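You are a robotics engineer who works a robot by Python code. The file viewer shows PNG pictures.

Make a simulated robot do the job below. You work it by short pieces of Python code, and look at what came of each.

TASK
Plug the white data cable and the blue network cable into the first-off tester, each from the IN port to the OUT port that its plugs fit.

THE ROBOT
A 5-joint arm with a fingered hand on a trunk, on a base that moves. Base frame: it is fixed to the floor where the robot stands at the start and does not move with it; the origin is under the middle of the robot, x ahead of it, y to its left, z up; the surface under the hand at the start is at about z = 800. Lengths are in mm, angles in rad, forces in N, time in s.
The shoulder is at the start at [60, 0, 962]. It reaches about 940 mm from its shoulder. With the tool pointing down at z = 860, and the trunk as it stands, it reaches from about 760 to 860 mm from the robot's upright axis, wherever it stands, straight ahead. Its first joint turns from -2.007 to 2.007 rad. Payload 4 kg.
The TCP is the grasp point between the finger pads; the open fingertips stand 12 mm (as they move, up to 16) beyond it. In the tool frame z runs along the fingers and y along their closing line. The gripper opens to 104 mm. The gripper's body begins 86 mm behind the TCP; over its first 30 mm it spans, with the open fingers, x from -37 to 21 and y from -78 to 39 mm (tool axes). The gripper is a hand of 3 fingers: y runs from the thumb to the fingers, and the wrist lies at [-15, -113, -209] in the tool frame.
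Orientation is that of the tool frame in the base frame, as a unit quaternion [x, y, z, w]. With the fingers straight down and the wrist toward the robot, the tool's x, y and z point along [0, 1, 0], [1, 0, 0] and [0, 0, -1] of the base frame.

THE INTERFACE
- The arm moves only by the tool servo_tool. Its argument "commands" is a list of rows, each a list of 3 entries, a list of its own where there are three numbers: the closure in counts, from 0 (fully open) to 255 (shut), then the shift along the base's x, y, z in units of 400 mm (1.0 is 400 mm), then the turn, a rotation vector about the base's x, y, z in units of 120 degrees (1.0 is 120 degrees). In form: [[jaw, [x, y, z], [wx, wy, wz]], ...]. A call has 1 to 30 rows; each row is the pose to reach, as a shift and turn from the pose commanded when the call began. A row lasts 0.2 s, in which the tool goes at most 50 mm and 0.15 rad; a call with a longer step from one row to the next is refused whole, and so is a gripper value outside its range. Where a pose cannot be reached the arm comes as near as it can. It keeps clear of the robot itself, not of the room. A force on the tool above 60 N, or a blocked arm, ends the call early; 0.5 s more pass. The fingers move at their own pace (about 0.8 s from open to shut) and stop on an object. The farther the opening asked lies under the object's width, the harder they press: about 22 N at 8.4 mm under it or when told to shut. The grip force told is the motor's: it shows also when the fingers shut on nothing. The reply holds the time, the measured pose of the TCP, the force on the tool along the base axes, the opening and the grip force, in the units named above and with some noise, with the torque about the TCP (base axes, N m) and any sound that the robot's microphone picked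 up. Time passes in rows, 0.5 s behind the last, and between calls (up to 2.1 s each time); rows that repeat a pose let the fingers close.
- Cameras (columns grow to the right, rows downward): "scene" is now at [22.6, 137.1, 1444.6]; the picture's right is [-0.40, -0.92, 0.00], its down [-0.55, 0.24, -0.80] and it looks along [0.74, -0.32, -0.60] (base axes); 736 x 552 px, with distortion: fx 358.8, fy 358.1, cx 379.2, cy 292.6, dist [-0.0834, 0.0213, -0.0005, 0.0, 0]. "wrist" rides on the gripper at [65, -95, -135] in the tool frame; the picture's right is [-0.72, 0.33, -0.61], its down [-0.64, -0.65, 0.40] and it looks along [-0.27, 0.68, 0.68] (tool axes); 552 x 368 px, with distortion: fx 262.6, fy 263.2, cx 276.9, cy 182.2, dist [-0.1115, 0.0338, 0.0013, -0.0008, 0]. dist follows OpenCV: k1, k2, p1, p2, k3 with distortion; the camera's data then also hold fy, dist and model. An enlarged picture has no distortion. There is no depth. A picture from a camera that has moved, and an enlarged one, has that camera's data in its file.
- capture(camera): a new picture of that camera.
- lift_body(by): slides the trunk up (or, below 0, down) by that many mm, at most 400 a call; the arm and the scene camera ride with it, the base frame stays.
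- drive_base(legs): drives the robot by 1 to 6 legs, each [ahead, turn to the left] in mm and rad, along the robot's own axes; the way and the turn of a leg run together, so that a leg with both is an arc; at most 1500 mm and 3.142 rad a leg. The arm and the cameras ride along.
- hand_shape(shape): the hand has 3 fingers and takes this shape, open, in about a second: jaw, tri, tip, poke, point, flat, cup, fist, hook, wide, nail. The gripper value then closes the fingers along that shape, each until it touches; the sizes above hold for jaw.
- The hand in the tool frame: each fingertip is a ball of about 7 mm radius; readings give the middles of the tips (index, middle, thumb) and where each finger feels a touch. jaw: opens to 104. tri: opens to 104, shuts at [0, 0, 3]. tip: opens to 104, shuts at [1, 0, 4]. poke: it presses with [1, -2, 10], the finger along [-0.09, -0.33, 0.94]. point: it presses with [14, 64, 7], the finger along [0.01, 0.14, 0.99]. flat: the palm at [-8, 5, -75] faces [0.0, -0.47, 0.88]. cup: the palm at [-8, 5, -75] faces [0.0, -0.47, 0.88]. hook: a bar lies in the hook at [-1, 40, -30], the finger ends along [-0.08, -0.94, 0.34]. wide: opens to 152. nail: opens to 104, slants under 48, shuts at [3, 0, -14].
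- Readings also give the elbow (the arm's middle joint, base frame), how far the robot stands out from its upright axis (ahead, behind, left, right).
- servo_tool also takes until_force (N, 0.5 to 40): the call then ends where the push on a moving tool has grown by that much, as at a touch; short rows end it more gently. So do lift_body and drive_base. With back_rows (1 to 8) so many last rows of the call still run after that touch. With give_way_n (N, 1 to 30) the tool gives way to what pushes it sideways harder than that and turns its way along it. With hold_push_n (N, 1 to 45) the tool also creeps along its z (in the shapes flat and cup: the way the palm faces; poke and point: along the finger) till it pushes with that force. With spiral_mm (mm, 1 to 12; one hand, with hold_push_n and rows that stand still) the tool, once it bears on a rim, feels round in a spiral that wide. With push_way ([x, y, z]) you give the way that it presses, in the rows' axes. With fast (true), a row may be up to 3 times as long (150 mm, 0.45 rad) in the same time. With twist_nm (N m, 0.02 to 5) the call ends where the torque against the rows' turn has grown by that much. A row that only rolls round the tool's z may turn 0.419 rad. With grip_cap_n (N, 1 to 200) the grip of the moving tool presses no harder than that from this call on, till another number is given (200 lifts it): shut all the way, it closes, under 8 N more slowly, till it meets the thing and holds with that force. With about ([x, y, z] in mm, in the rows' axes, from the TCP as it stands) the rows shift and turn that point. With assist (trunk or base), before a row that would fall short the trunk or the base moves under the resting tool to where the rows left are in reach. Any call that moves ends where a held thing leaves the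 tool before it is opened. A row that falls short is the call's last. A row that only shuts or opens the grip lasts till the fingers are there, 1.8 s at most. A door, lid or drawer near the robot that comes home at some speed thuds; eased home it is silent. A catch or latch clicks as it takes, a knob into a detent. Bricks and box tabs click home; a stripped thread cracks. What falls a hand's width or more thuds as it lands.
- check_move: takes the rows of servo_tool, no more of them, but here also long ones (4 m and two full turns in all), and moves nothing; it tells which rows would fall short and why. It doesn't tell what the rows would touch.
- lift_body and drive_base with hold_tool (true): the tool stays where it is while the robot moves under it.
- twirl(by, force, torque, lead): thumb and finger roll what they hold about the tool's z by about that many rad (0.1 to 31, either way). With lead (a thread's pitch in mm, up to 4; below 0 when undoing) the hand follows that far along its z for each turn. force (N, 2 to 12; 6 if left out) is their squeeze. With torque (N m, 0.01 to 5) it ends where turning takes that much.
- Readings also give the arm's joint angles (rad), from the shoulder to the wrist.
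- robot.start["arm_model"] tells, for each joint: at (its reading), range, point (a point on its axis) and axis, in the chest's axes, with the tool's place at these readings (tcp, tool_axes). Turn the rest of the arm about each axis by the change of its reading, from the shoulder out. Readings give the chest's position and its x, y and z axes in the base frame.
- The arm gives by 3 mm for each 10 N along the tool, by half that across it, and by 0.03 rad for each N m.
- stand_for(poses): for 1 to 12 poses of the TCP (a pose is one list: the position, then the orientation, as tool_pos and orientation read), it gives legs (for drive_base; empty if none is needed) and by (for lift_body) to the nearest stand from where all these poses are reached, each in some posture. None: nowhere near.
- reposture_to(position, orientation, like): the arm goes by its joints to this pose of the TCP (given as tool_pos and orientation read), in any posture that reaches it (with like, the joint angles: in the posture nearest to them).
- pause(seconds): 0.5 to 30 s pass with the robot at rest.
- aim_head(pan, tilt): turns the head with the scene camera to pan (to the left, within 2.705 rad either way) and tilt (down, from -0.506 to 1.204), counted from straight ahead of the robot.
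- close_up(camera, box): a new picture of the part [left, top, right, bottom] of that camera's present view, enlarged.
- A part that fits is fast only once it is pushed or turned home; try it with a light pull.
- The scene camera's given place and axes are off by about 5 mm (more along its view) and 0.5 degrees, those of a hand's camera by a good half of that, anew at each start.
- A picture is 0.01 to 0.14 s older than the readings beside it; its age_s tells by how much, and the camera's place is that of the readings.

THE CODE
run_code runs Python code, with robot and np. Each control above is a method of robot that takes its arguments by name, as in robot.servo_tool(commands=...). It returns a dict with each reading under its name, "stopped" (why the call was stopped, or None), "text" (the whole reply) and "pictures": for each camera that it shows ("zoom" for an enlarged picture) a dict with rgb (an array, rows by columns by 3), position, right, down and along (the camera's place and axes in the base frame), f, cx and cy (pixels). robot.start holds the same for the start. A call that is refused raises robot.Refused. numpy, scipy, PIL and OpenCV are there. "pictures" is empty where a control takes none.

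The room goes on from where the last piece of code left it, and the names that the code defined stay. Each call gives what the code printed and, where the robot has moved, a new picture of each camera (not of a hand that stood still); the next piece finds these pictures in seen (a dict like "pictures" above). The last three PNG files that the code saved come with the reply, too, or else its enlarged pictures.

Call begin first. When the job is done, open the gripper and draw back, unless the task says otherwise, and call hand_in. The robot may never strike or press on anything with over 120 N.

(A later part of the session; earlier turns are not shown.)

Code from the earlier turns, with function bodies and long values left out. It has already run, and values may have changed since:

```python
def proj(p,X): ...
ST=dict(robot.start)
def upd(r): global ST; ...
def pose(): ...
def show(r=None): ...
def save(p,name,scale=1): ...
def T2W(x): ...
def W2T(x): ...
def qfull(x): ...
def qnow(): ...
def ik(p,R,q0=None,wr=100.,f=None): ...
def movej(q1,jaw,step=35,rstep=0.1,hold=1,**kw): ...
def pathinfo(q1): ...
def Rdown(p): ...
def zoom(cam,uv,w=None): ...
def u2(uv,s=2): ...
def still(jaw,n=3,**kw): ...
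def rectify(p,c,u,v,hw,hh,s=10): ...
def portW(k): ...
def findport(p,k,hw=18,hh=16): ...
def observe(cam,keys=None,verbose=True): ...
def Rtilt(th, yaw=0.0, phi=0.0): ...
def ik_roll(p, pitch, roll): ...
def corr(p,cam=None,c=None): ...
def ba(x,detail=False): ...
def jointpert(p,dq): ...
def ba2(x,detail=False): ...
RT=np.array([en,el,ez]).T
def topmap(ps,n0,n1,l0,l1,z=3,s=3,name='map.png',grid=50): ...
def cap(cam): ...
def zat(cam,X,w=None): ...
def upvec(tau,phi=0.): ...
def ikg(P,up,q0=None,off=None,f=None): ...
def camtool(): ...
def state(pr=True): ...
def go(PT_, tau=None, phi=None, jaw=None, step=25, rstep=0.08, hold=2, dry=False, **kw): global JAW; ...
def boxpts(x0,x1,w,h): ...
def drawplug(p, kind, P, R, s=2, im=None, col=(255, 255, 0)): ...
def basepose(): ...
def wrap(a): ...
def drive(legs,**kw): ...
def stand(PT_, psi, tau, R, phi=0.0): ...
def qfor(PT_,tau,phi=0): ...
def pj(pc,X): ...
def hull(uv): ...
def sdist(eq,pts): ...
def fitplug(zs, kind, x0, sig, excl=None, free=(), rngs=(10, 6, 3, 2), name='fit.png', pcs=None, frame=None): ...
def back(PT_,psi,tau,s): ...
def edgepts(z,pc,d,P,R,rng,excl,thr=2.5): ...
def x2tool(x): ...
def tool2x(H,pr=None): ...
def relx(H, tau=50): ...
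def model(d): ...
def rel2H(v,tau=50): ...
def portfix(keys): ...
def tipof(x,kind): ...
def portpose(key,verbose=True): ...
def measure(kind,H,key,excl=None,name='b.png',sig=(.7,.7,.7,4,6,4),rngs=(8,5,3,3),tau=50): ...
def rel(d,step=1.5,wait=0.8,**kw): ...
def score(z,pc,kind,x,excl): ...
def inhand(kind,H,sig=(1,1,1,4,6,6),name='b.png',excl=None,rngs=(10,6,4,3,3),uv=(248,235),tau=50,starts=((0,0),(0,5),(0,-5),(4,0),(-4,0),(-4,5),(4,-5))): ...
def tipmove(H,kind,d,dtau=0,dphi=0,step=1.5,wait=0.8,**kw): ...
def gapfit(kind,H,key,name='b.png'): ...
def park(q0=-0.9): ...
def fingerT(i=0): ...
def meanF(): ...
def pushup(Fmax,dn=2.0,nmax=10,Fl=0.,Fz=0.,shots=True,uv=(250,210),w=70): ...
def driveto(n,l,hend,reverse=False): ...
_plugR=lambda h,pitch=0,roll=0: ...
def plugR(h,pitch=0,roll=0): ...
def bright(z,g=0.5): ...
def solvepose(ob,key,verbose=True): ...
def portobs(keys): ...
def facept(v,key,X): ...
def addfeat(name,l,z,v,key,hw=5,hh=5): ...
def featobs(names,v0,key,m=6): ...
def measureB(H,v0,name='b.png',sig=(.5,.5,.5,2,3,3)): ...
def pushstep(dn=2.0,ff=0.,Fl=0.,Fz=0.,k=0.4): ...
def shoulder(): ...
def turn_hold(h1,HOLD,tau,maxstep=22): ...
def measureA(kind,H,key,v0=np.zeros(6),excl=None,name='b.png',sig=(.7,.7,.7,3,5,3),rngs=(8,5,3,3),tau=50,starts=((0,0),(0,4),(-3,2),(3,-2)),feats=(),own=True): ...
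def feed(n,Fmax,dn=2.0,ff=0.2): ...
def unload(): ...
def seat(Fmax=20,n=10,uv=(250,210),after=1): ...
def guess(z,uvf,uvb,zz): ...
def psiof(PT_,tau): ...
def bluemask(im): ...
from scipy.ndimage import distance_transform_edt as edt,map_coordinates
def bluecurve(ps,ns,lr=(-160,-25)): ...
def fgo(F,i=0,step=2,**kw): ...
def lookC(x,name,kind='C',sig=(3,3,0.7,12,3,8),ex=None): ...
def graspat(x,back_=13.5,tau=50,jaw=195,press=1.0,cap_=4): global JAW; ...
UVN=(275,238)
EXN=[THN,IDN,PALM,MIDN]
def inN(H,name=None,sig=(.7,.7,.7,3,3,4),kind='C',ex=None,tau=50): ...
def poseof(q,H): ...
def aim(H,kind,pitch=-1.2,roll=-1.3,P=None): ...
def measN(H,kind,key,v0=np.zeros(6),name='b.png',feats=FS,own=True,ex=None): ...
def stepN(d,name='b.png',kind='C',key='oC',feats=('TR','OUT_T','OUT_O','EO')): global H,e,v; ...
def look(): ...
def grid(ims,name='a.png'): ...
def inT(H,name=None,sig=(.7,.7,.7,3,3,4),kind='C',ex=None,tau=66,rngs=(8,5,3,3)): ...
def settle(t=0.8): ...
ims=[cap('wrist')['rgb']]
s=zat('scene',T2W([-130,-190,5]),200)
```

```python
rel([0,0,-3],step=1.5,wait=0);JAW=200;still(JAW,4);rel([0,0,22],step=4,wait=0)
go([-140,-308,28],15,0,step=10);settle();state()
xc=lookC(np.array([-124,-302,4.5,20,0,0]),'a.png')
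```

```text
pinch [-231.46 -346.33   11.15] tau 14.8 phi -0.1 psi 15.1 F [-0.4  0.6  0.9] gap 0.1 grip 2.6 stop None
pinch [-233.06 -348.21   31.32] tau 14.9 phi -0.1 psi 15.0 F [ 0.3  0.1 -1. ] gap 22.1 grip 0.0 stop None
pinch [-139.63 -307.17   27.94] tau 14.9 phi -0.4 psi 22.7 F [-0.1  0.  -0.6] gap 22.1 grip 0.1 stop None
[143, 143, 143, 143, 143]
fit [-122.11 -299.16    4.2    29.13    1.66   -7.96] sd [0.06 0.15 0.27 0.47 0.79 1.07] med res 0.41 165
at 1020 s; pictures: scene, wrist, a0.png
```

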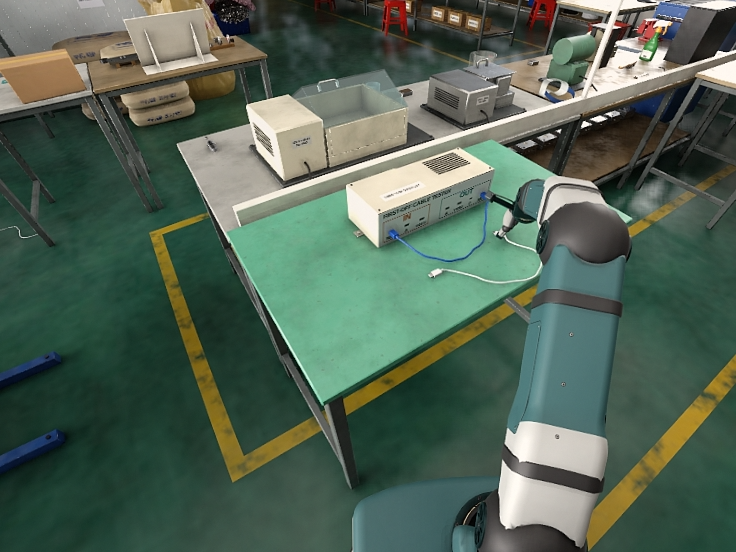

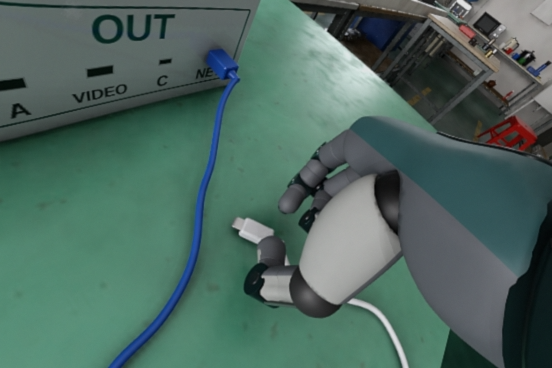

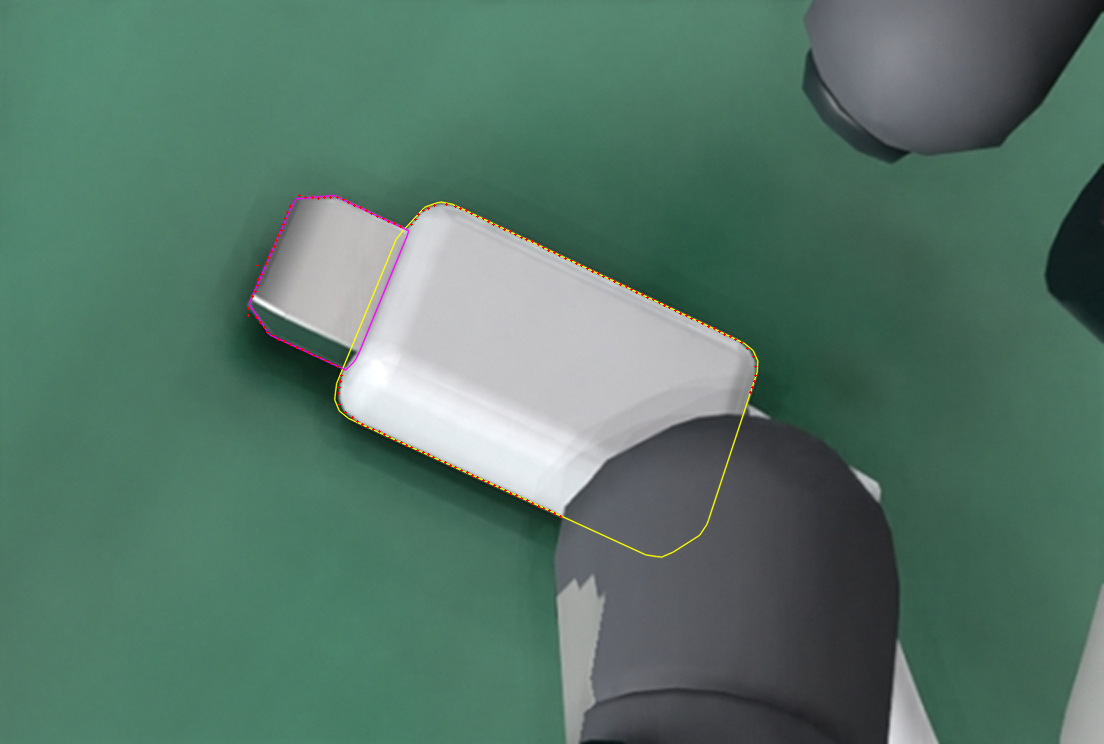

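```python
x=xc;hd=np.array([np.cos(np.radians(x[3])),np.sin(np.radians(x[3]))]);G=x[:2]-12.5*hd
go(np.r_[G,14],11,0,step=2);settle(0.5);P,_,_,_=state()
rel(np.r_[G-P[:2],-10],step=0.7,until_force=2,wait=0.5);rel([0,0,-0.8],step=0.7,wait=0.6)
JAW=255;still(255,8,grip_cap_n=5);settle(0.5);state();print(ST['fingertips'],ST['touch'],meanF())
rel([0,0,8],step=1.5);print(ST['fingertips'])
H=rel2H([12.5,1.5,-4.2,0,0,-3],11)
H,xc,z=inhand('C',H,sig=(3,2,2,8,5,8),tau=11,excl=EXN,uv=UVN,name='a.png',rngs=(16,10,6,4,3,3));print(xc)
```

```text
pinch [-132.87 -305.2    15.06] tau 10.9 phi 0.2 psi 28.4 F [ 0.2 -0.8  0.2] gap 22.1 grip 0.0 stop None
STOP stopped in row 13: the force on the tool changed by as much as was asked; the commanded pose now lies on the row's line, as far along as the tool got
pinch [-133.93 -305.75    9.25] tau 10.9 phi 0.2 psi 28.3 F [ 0.2 -0.5  2.2] gap 22.9 grip 0.1 stop None
   mean F [-0.72 -0.16  1.73] torque [0.02, 0.0, 0.02] touch [None, None, [-2.3, -20.4, -7.2]]
pinch [-133.81 -305.59    9.18] tau 10.9 phi 0.2 psi 28.3 F [0.8 1.6 3.4] gap 23.2 grip 0.0 stop None
   mean F [0.79 0.07 2.63] torque [0.05, 0.05, -0.03] touch [None, None, [-2.6, -20.2, -7.2]]
pinch [-133.36 -305.85    8.3 ] tau 11.0 phi 0.3 psi 28.3 F [-0.4  0.8  2.2] gap 7.9 grip 4.9 stop None
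[[3.9, 9.6, -13.8], [-8.0, -3.7, -55.8], [3.1, -12.5, -15.4]] [[2.4, 5.8, -10.9], None, [2.2, -7.8, -13.9]] [-0.534 -0.036  1.54 ]
pinch [-133.73 -305.25   14.92] tau 11.0 phi 0.2 psi 28.4 F [-0.2  0.5 -0.3] gap 7.7 grip 3.1 stop None
   mean F [-0.16 -0.02  0.08] torque [0.04, -0.04, 0.02] touch [[2.4, 4.9, -12.0], None, [3.1, -8.1, -13.5]]
[[1.9, 9.7, -12.2], [-8.0, -3.1, -53.5], [2.9, -13.7, -15.0]]
fit [-122.87 -297.74    9.36   28.53   -1.62   -9.6 ] sd [0.06 0.2  0.29 0.47 0.66 1.35] med res 0.43 124
in hand [13.13  1.49 -5.52  0.15 -1.62 -9.2 ] scores [96, 95, 95, 94, 94, 94, 94]
[-122.869 -297.723    9.383   28.498   -1.667   -9.443]
at 1033 s; pictures: scene, wrist, a0.png
```

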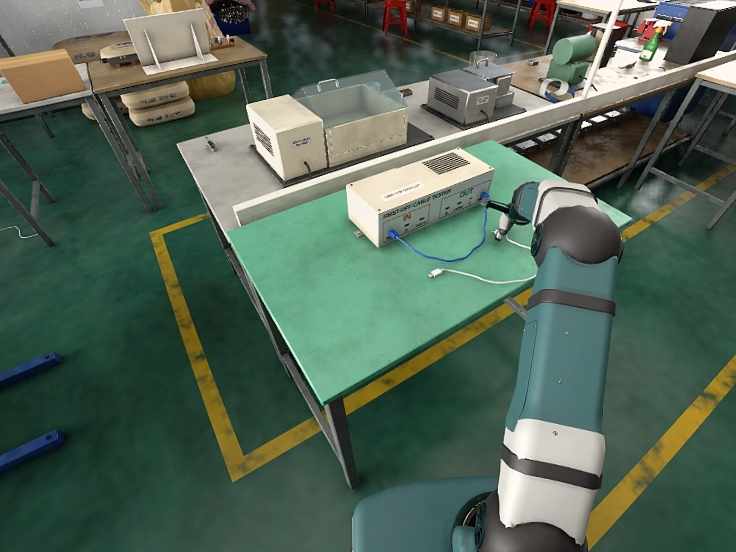

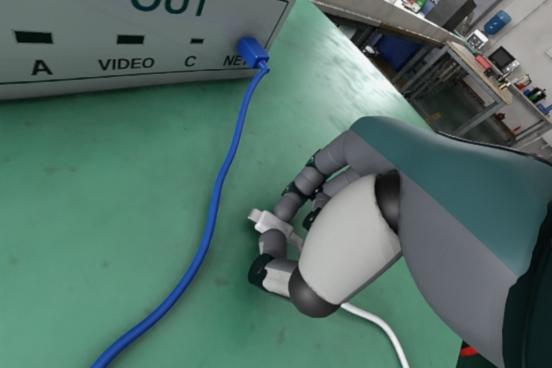

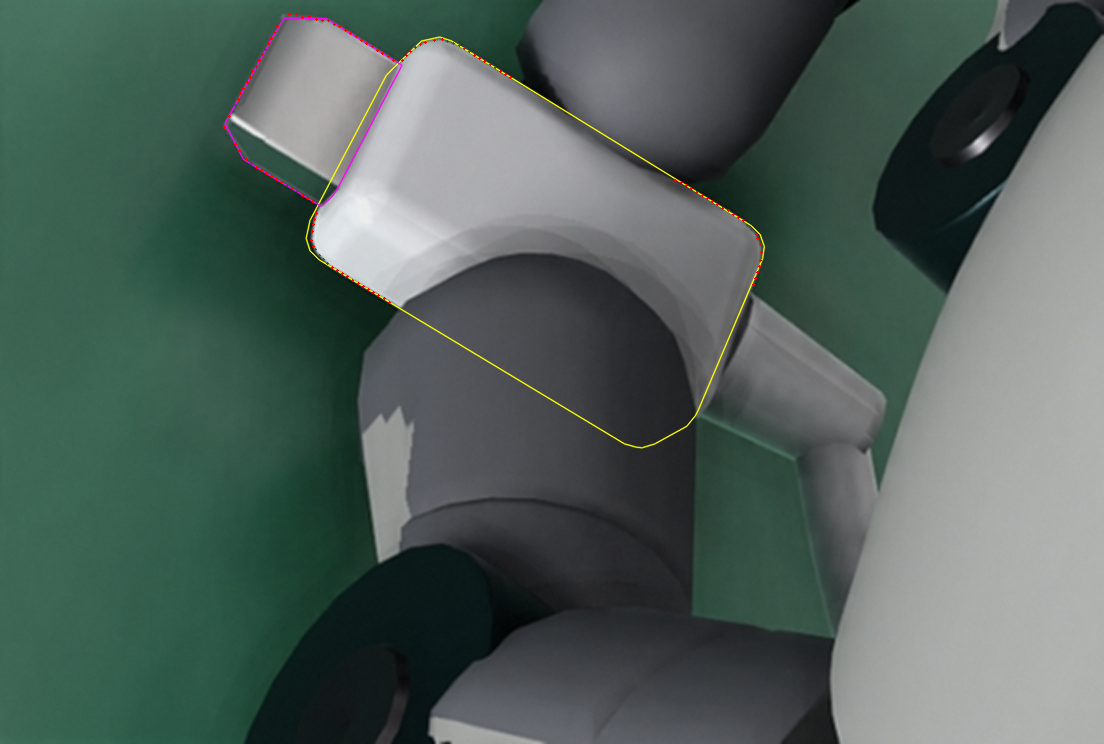

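```python
WS=[]
for P,t in (([-135,-295,42],13),([-130,-245,42],17),([-120,-200,42],22)):
    r=go(P,t,0,step=5);settle(0.5);state();WS.append(cap('wrist'))
    if r['stopped']: break
s=zat('scene',T2W([-130,-190,5]),200);topmap([s],-310,20,-480,70,z=3,s=2,name='b.png')
grid([w['rgb'] for w in WS])
def bluecurveL(ps,ls):
    D=[edt(~bluemask(p['rgb']))-edt(bluemask(p['rgb'])) for p in ps]
    for l in ls:
        N,Z=np.meshgrid(np.arange(-175,-70,0.5),np.arange(1,35,0.5));X=T2W([0,0,0])+np.c_[N.ravel(),np.full(N.size,l),Z.ravel()]@RT.T
        ds=[]
        for p,d in zip(ps,D):
            uv=proj(corr(p),X);ds.append(np.minimum(map_coordinates(d,[uv[:,1],uv[:,0]],order=1,cval=3),3))
        ds=np.array(ds);i=np.argmin(ds.sum(0));print(l,N.ravel()[i],Z.ravel()[i],ds[:,i].round(1))
bluecurveL(WS+[s],range(-110,-290,-15))
```

```text
pinch [-133.61 -293.9    44.18] tau 12.7 phi -0.1 psi 26.4 F [-0.   0.5 -0.1] gap 7.7 grip 3.1 stop None
pinch [-131.71 -245.76   40.74] tau 17.1 phi -0.2 psi 24.1 F [-0.3 -0.1 -0.1] gap 7.7 grip 3.0 stop None
pinch [-118.83 -200.07   42.  ] tau 22.0 phi 0.0 psi 22.4 F [-0.1 -0.3 -0.4] gap 7.9 grip 3.1 stop None
-110 -156.5 22.0 [ 3.  3.  3. -3.]
-125 -146.0 7.5 [ 3.   3.  -5.6 -2.3]
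-140 -147.5 4.0 [ 3.   3.  -4.  -2.7]
-155 -151.0 3.0 [ 3.   3.  -3.5 -2.8]
-170 -150.5 2.0 [ 3.  -2.8 -3.  -2.3]
-185 -147.0 4.5 [ 3.  -3.7  3.  -2.6]
-200 -140.5 2.0 [-3.7 -1.9  3.  -2.7]
-215 -138.0 3.0 [-3.6 -1.6 -2.7 -1.8]
-230 -135.5 1.0 [-2.9 -1.3  3.  -2.2]
-245 -129.5 1.0 [-3.2 -1.   3.  -2.2]
-260 -119.0 5.0 [-3.1  3.  -1.  -0.8]
-275 -107.5 1.0 [-2.9 -1.7  3.  -2.7]
at 1041 s; pictures: scene, wrist, b.png, a.png
```

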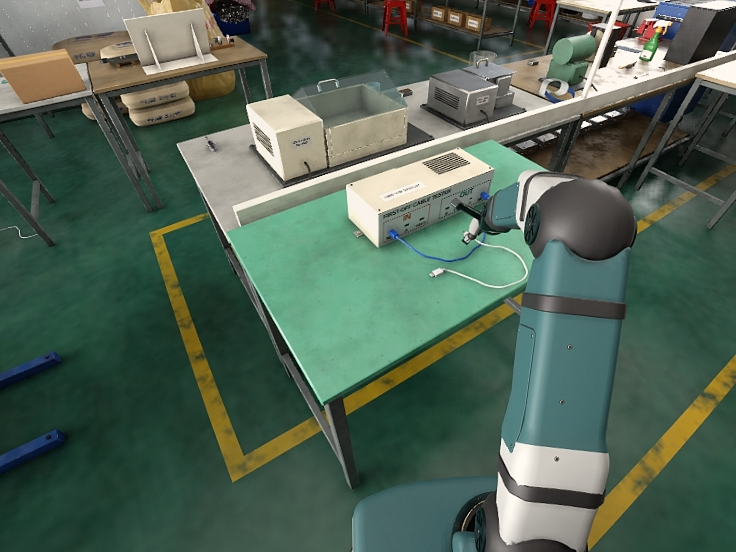

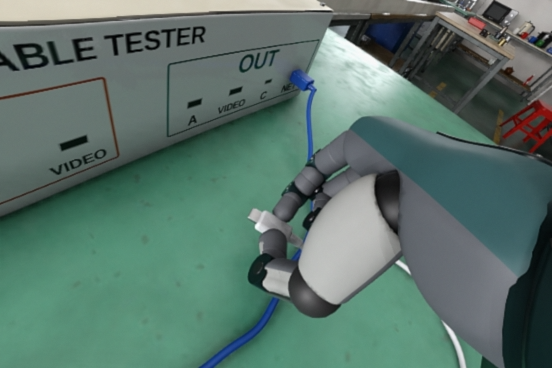

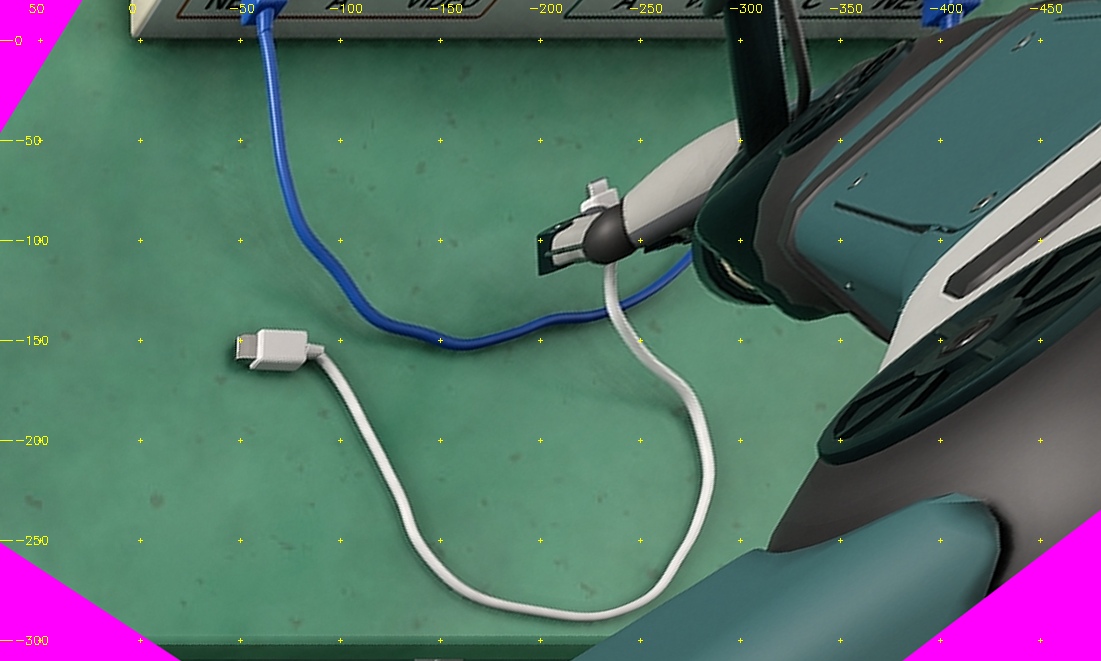

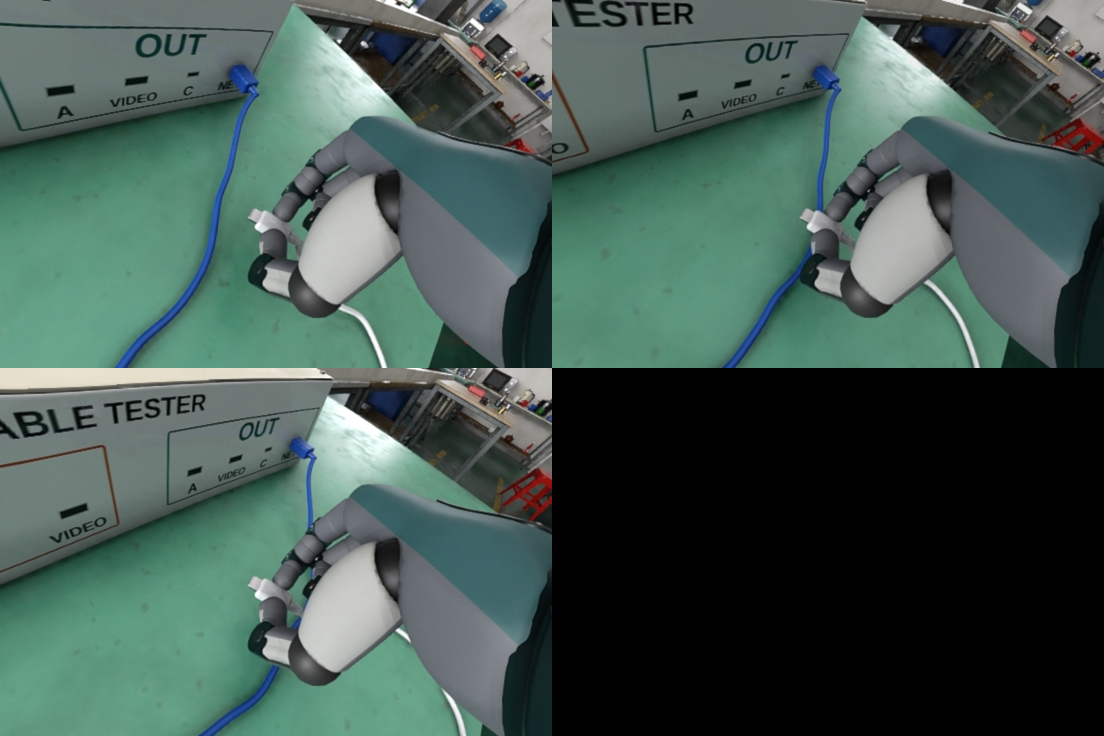

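```python
go([-126,-214,28],34,-8,step=3);settle(0.5);state()
H,xc,z=inhand('C',H,sig=(1,1,1,4,6,6),tau=11,excl=EXN,uv=UVN,name=None,rngs=(10,6,4,3,3));print(xc)
ims=[zoom('wrist',(285,240),110)['rgb']]
rel([0,0,-18],step=1.0,until_force=2.5,wait=0.6);ims.append(zoom('wrist',(285,240),110)['rgb'])
grid(ims);s=zat('scene',T2W([-130,-214,5]),122);save(s,'b.png',1.5)
```

```text
pinch [-125.96 -215.64   27.5 ] tau 34.3 phi -7.8 psi 5.6 F [ 0.2 -0.   0.6] gap 7.9 grip 2.9 stop None
in hand [13.36  2.46 -4.62  0.74 -2.23 -1.11] scores [97, 96, 96, 95, 95, 94, 44]
[-112.146 -211.974   28.847    3.426   20.927    6.929]
pinch [-126.75 -213.55    9.94] tau 34.3 phi -7.7 psi 5.6 F [-0.5 -0.4  2.5] gap 6.9 grip 5.1 stop None
   mean F [ 0.09 -0.41  2.13] torque [0.0, 0.03, -0.02] touch [[1.5, 6.2, -10.1], None, [1.3, -8.2, -13.0]]
at 1050 s; pictures: scene, wrist, a.png, b.png
```

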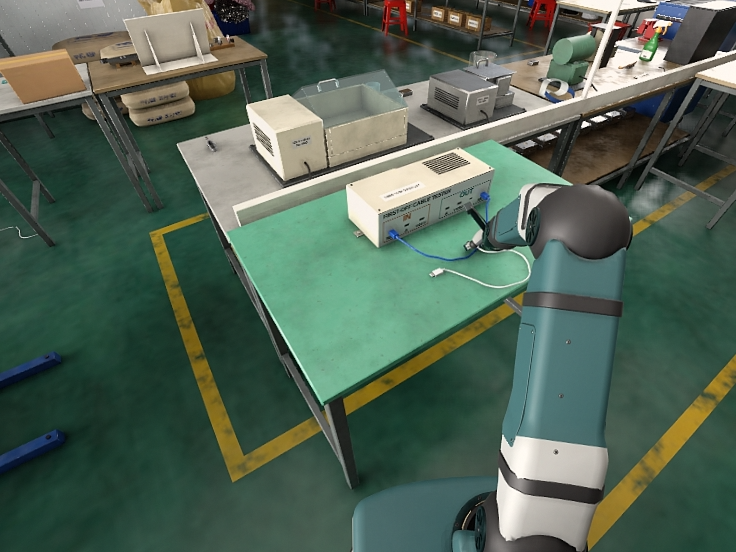

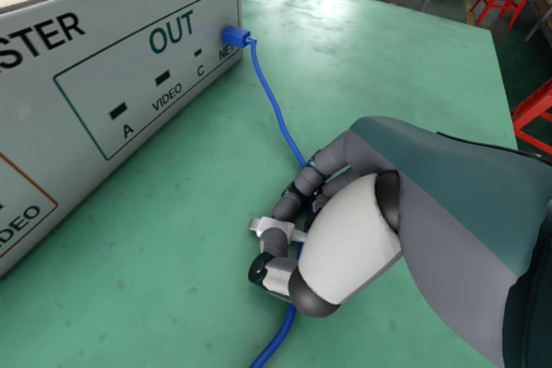

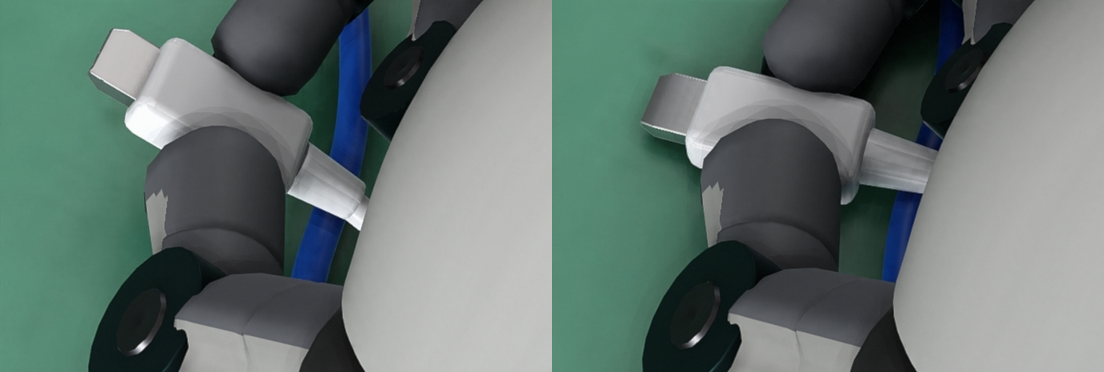

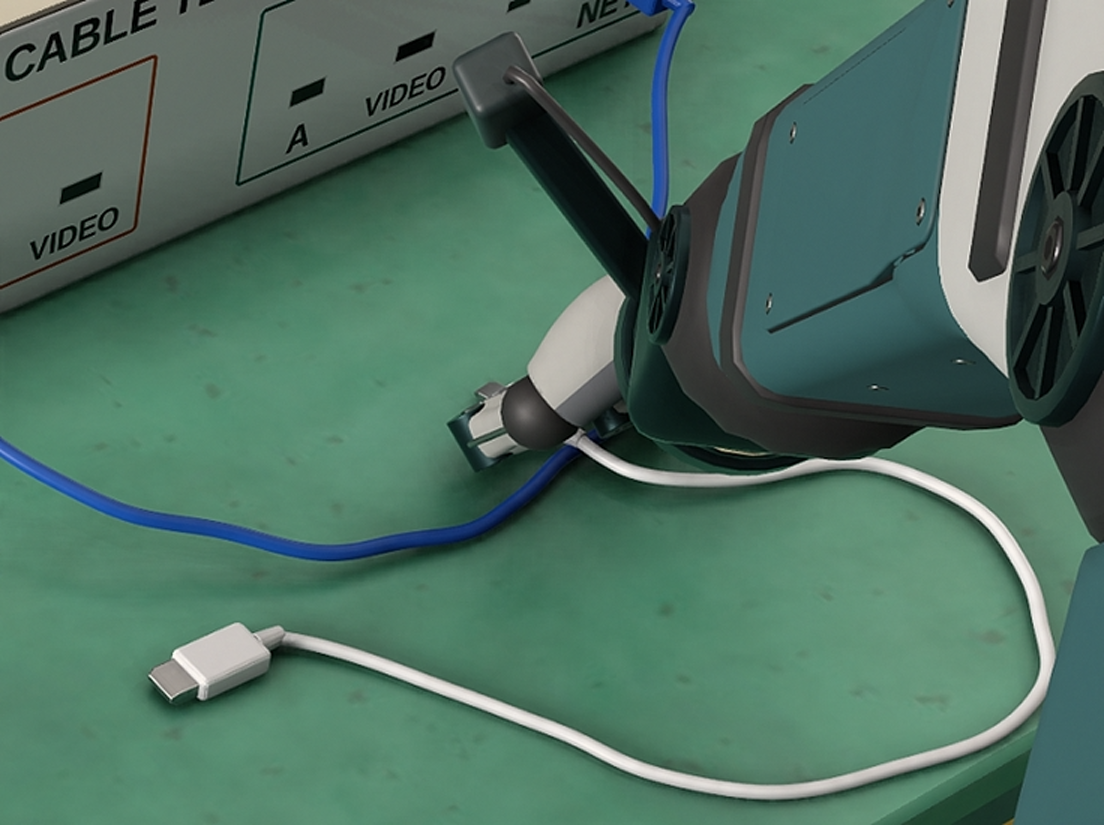

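```python
JAW=195;still(JAW,4);rel([0,0,14],step=2,wait=1.0)
xc=lookC(np.array([-113,-211,4,4,-8,0]),'a.png',sig=(3,3,1,12,8,8))
z=zat('wrist',T2W([-130,-214,3]),138);topmap([z],-160,-95,-250,-170,z=2.8,s=10,name='b.png',grid=10)
```

```text
pinch [-125.56 -214.05   22.4 ] tau 34.3 phi -7.8 psi 5.7 F [-0.1 -0.2  0.1] gap 25.3 grip 0.1 stop None
   mean F [0.25 0.35 0.04] torque [-0.01, 0.0, 0.03] touch [[-2.9, 23.2, -8.8], None, None]
[138, 138, 138, 138, 137]
fit [-111.34 -208.38    5.     14.77   -5.75   -8.34] sd [0.05 0.1  0.21 0.24 0.5  1.09] med res 0.48 171
at 1055 s; pictures: scene, wrist, a0.png, b.png
```

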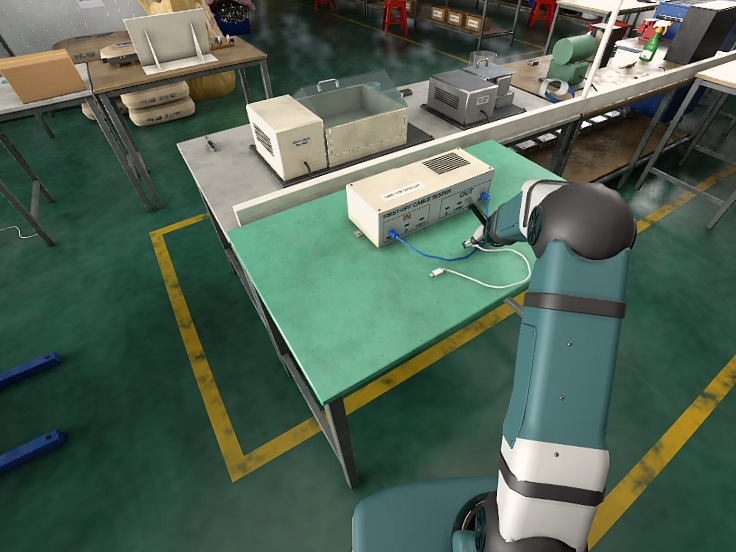

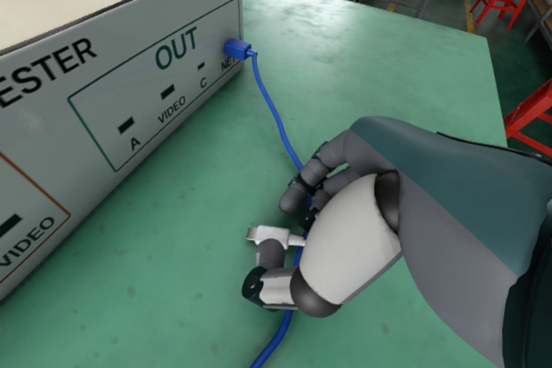

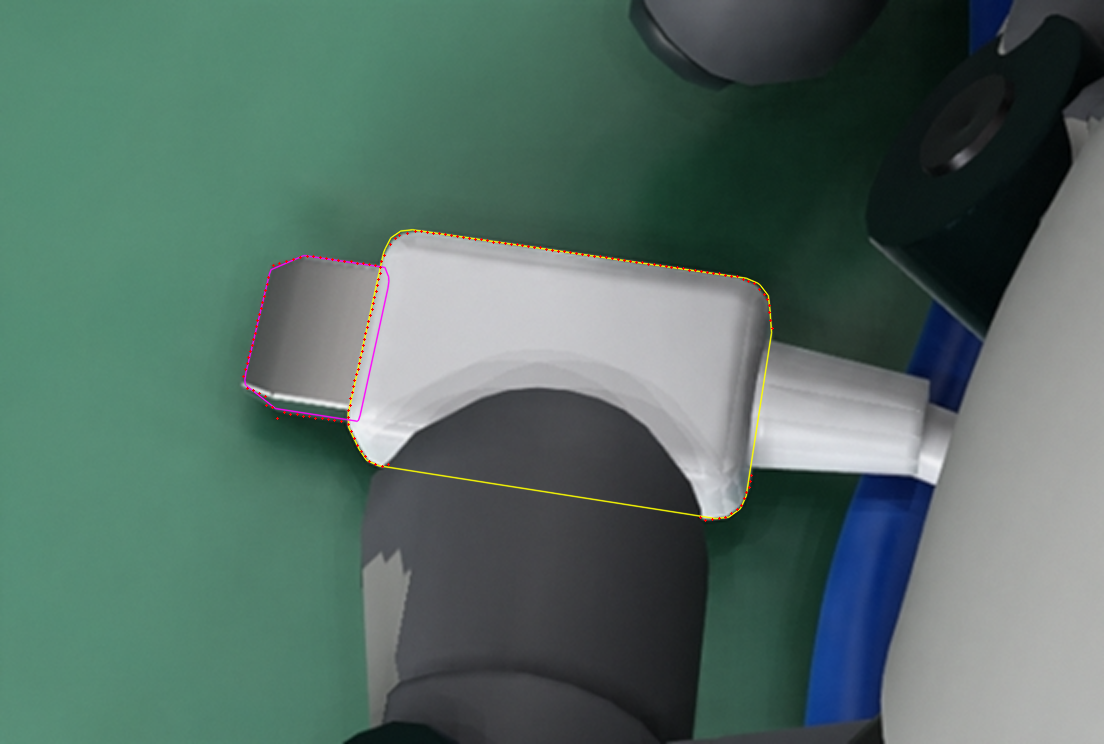

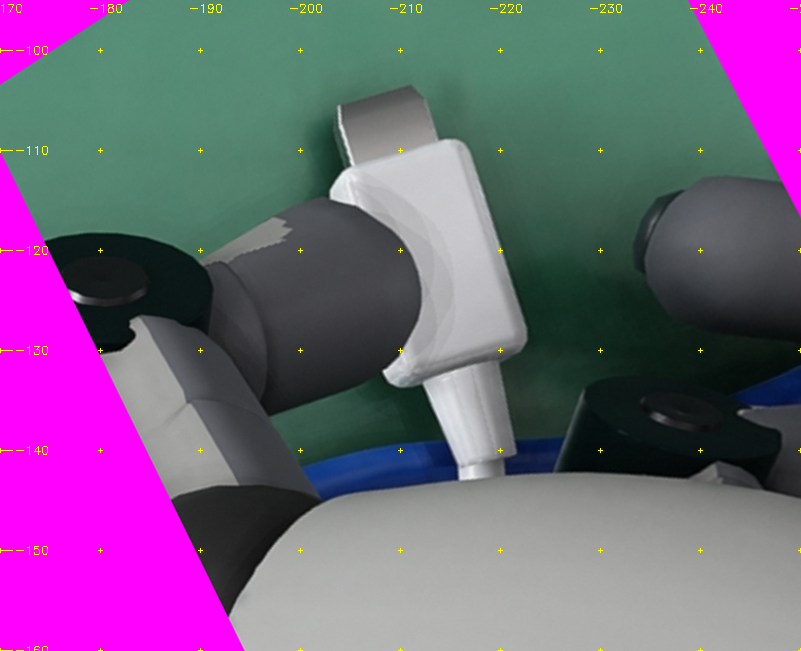

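```python
x=xc;hd=np.array([np.cos(np.radians(x[3])),np.sin(np.radians(x[3]))]);G=x[:2]-14.5*hd
JAW=200;go(np.r_[G,15],31,1,step=2);settle(0.5);P,_,_,_=state()
rel(np.r_[G-P[:2],-10],step=0.7,until_force=2,wait=0.5)
JAW=255;still(255,8,grip_cap_n=5);settle(0.5);state();print(ST['fingertips'],ST['touch'],meanF())
rel([0,0,12],step=1.5);print(ST['fingertips'])
H=rel2H([14.5,1.5,-4.2,0,-6,-8],31)
H,xc,z=inhand('C',H,sig=(3,2,2,8,5,8),tau=31,excl=EXN,uv=UVN,name='a.png',rngs=(16,10,6,4,3,3));print(xc)
```

```text
pinch [-125.37 -212.56   15.79] tau 31.1 phi 1.0 psi 13.7 F [-1.3  0.2  0.5] gap 22.1 grip 0.1 stop None
STOP stopped in row 14: the force on the tool changed by as much as was asked; the commanded pose now lies on the row's line, as far along as the tool got
pinch [-126.52 -212.49    9.94] tau 31.1 phi 1.0 psi 13.7 F [-0.2 -0.7  1. ] gap 22.1 grip 0.0 stop None
   mean F [-0.59 -0.29  1.23] torque [0.04, -0.01, 0.01] touch [None, None, [-2.2, -21.1, -6.6]]
pinch [-126.53 -212.71    9.6 ] tau 31.1 phi 1.1 psi 13.7 F [-0.3  0.6  0.4] gap 9.1 grip 3.1 stop None
[[2.3, 10.2, -13.4], [-9.3, -3.4, -53.6], [3.7, -14.0, -16.1]] [[3.2, 4.5, -12.2], None, [3.1, -7.7, -15.9]] [ 0.235 -0.057  0.21 ]
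pinch [-125.24 -211.26   21.56] tau 31.1 phi 1.0 psi 13.8 F [-0.9 -0.6 -0.4] gap 9.1 grip 2.9 stop None
   mean F [-0.12  0.03  0.07] torque [0.01, -0.02, 0.03] touch [[3.3, 5.4, -13.3], None, [3.4, -7.8, -15.3]]
[[2.3, 10.2, -13.4], [-9.3, -3.4, -53.6], [3.7, -14.0, -16.1]]
fit [-110.68 -205.06   18.01   16.66   -5.65   -4.8 ] sd [0.07 0.13 0.2  0.32 0.41 0.9 ] med res 0.41 142
in hand [15.61  2.59 -3.59  2.94 -5.8  -3.97] scores [116, 116, 116, 116, 116, 116, 116]
[-110.671 -205.088   17.962   16.623   -5.711   -4.981]
at 1067 s; pictures: scene, wrist, a0.png
```

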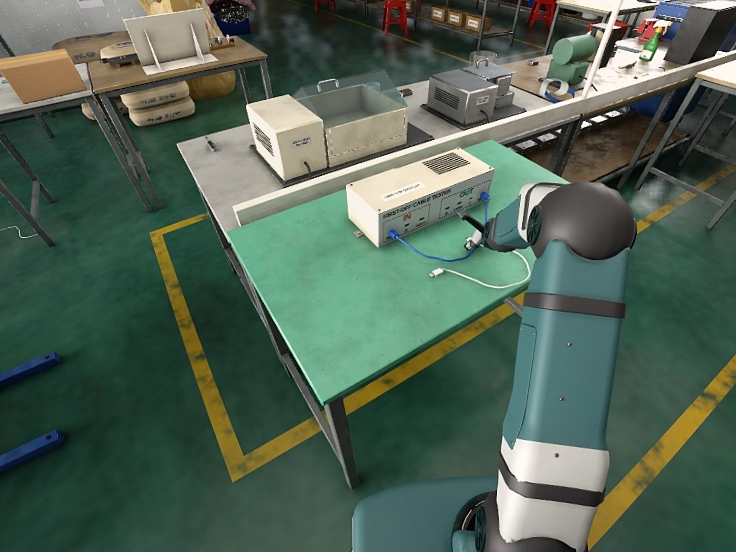

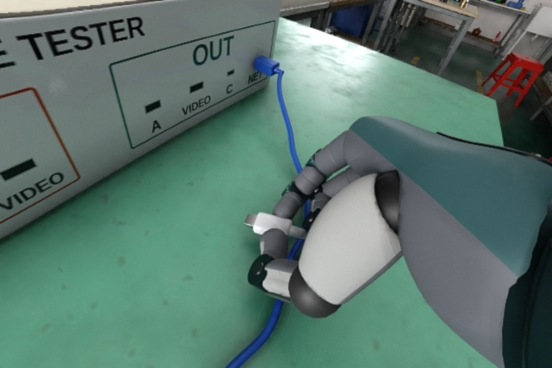

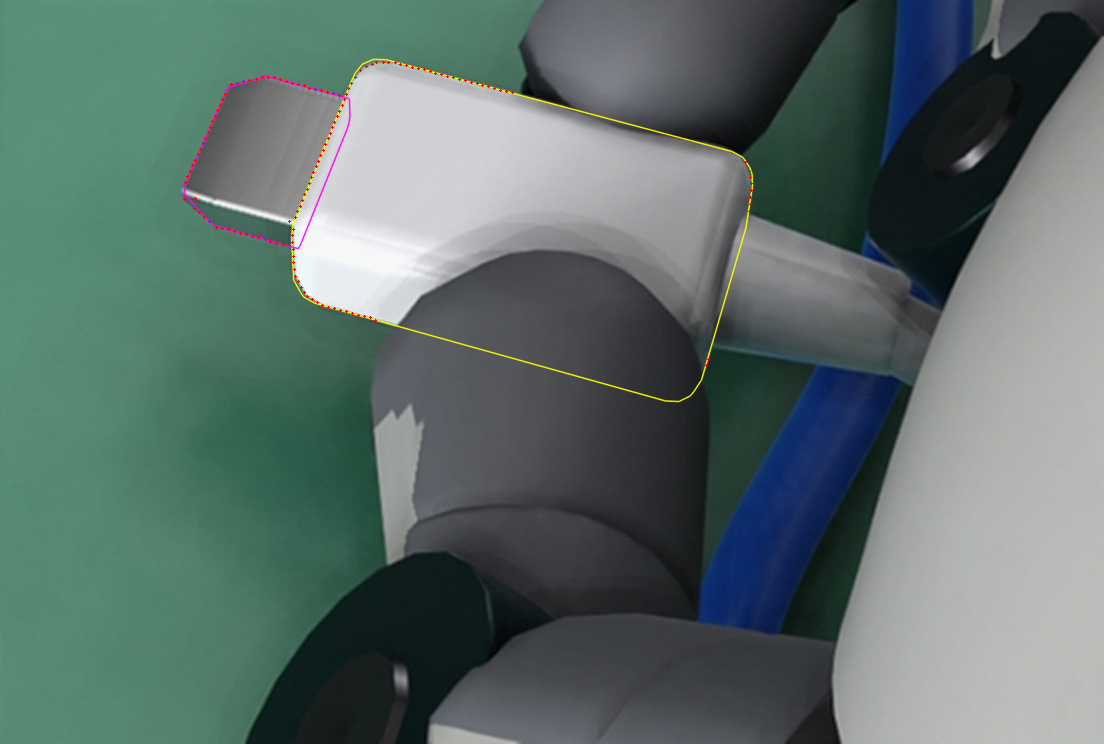

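```python
go([-140,-185,20],42,-3,step=3);go([-155,-185,19],44,-4,step=3);go([-153,-228,18],44,-6,step=3);settle(0.6);state();print(meanF())
H,xc,z=inhand('C',H,sig=(1,1,1,4,6,6),tau=31,excl=EXN,uv=UVN,name=None,rngs=(10,6,4,3,3));print(xc)
z=zat('wrist',T2W([-140,-222,3]),138);topmap([z],-175,-105,-265,-180,z=2.6,s=10,name='b.png',grid=10)
s=zat('scene',T2W([-130,-190,5]),200);topmap([s],-310,20,-480,70,z=3,s=2,name='a.png')
```

```text
pinch [-153.37 -227.72   17.82] tau 44.0 phi -5.7 psi -0.8 F [-0.3 -0.3 -0.1] gap 9.1 grip 3.3 stop None
[ 0.353 -0.002 -0.18 ]
in hand [15.48  2.65 -4.35  4.09 -7.37 -4.33] scores [105, 104, 104, 104, 103, 103, 103]
[-137.277 -225.232   17.325    2.731    5.962    0.47 ]
at 1075 s; pictures: scene, wrist, b.png, a.png
```

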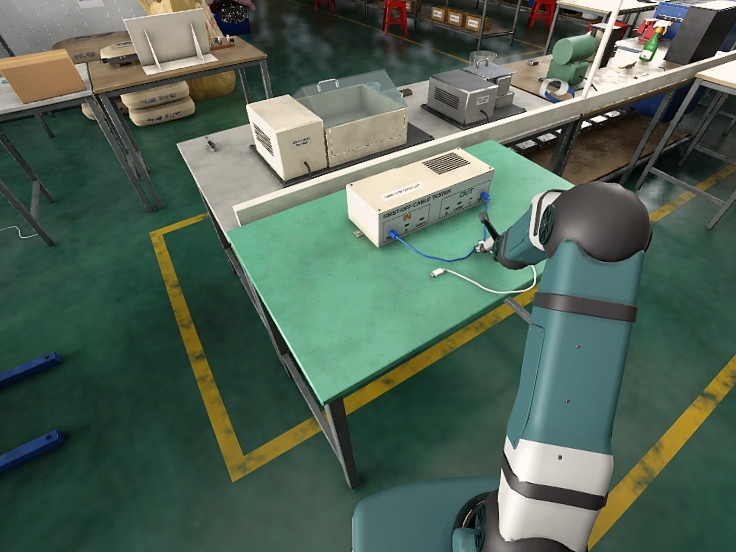

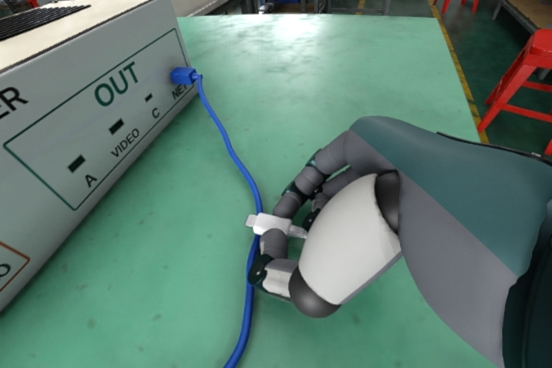

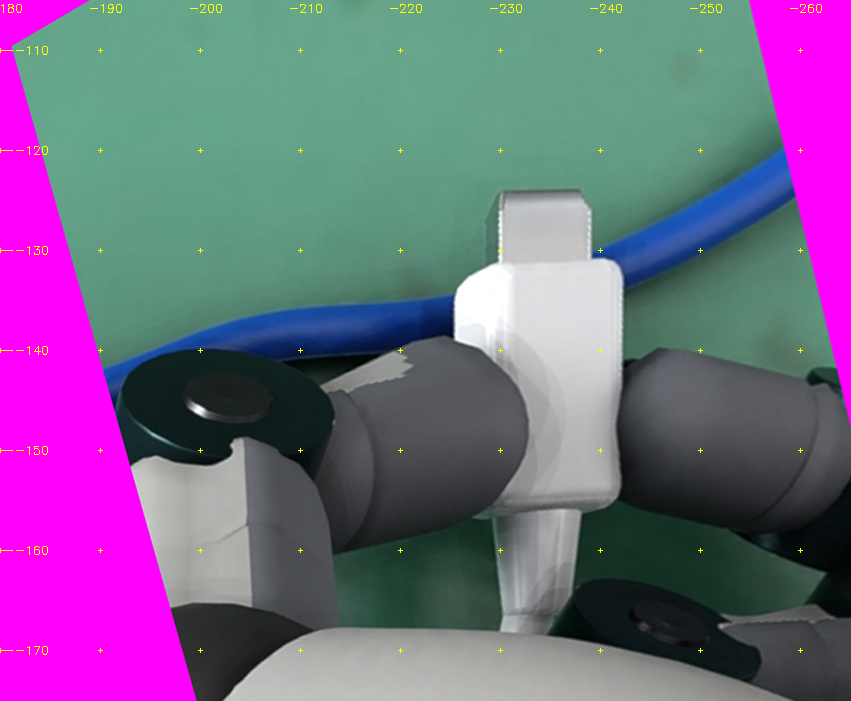

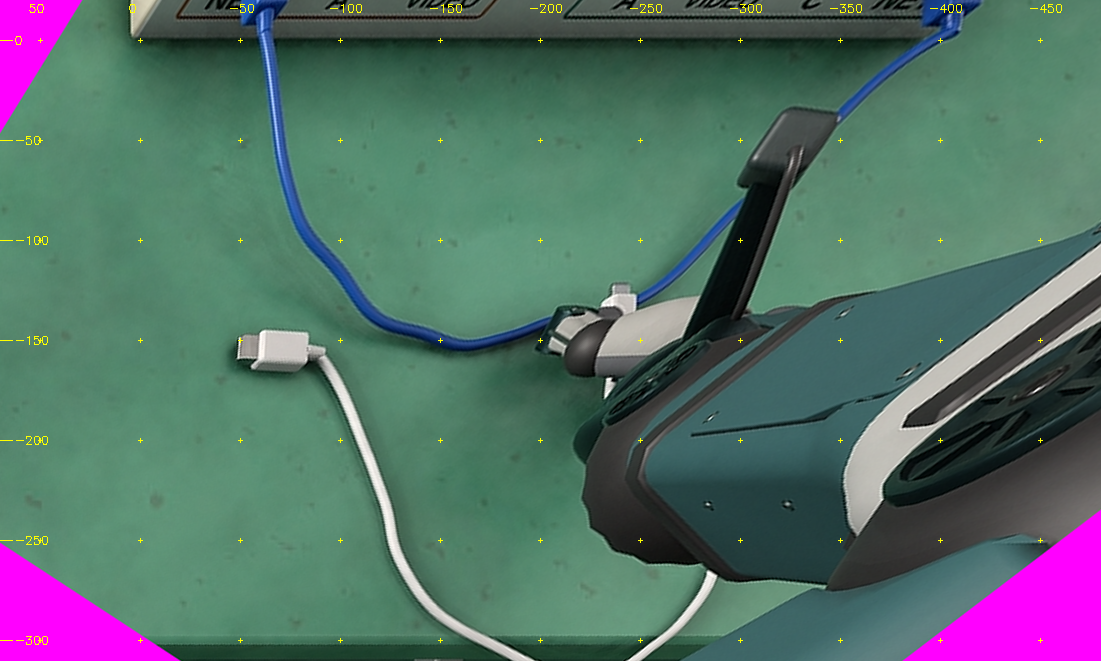

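```python
rel([4.3,4,-2],step=1.5,wait=0.5)
rel([0,0,-10],step=0.7,until_force=1.5,wait=0.6)
H,xc,z=inhand('C',H,sig=(1,1,1,4,6,6),tau=31,excl=EXN,uv=UVN,name=None,rngs=(10,6,4,3,3));print(xc)
JAW=205;still(JAW,4);rel([-3,0,12],step=2,wait=1.0)
xc=lookC(xc+[0,0,0,2,8,0],'a.png',sig=(3,3,1.5,12,8,8))
z=zat('wrist',T2W([-140,-222,3]),138);topmap([z],-175,-105,-265,-180,z=2.6,s=10,name='b.png',grid=10)
```

```text
pinch [-149.95 -223.09   16.55] tau 44.1 phi -5.9 psi -0.5 F [ 0.2  0.2 -0.1] gap 9.1 grip 3.0 stop None
   mean F [ 0.04 -0.16 -0.45] torque [0.01, -0.03, 0.03] touch [[2.3, 5.2, -13.3], None, [3.7, -8.4, -16.1]]
STOP stopped in row 12: the force on the tool changed by as much as was asked; the commanded pose now lies on the row's line, as far along as the tool got
pinch [-148.94 -224.01    9.54] tau 44.1 phi -5.8 psi -0.5 F [-0.4  0.   0.8] gap 7.8 grip 3.5 stop None
   mean F [-0.11  0.12  0.37] torque [-0.03, 0.01, -0.02] touch [[3.3, 5.7, -11.5], [-15.4, 28.1, -25.2], [3.2, -8.1, -15.5]]
in hand [15.72  3.48 -3.99  6.79 -5.7  -9.58] scores [101, 101, 100, 100, 100, 100, 99]
[-132.702 -220.651    9.573    5.551    7.956   -5.307]
pinch [-152.54 -223.43   21.83] tau 44.1 phi -5.8 psi -0.6 F [-0.2  0.2 -0.7] gap 20.2 grip 0.0 stop None
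   mean F [-0.26  0.04  0.14] torque [0.02, 0.0, 0.01] touch [[-2.9, 20.6, -7.8], None, None]
[131, 131, 131, 131, 25]
fit [-131.78 -221.33    9.48    7.64   -4.09   -3.55] sd [0.09 0.12 0.21 0.25 0.34 1.01] med res 0.47 168
at 1085 s; pictures: scene, wrist, a0.png, b.png
```

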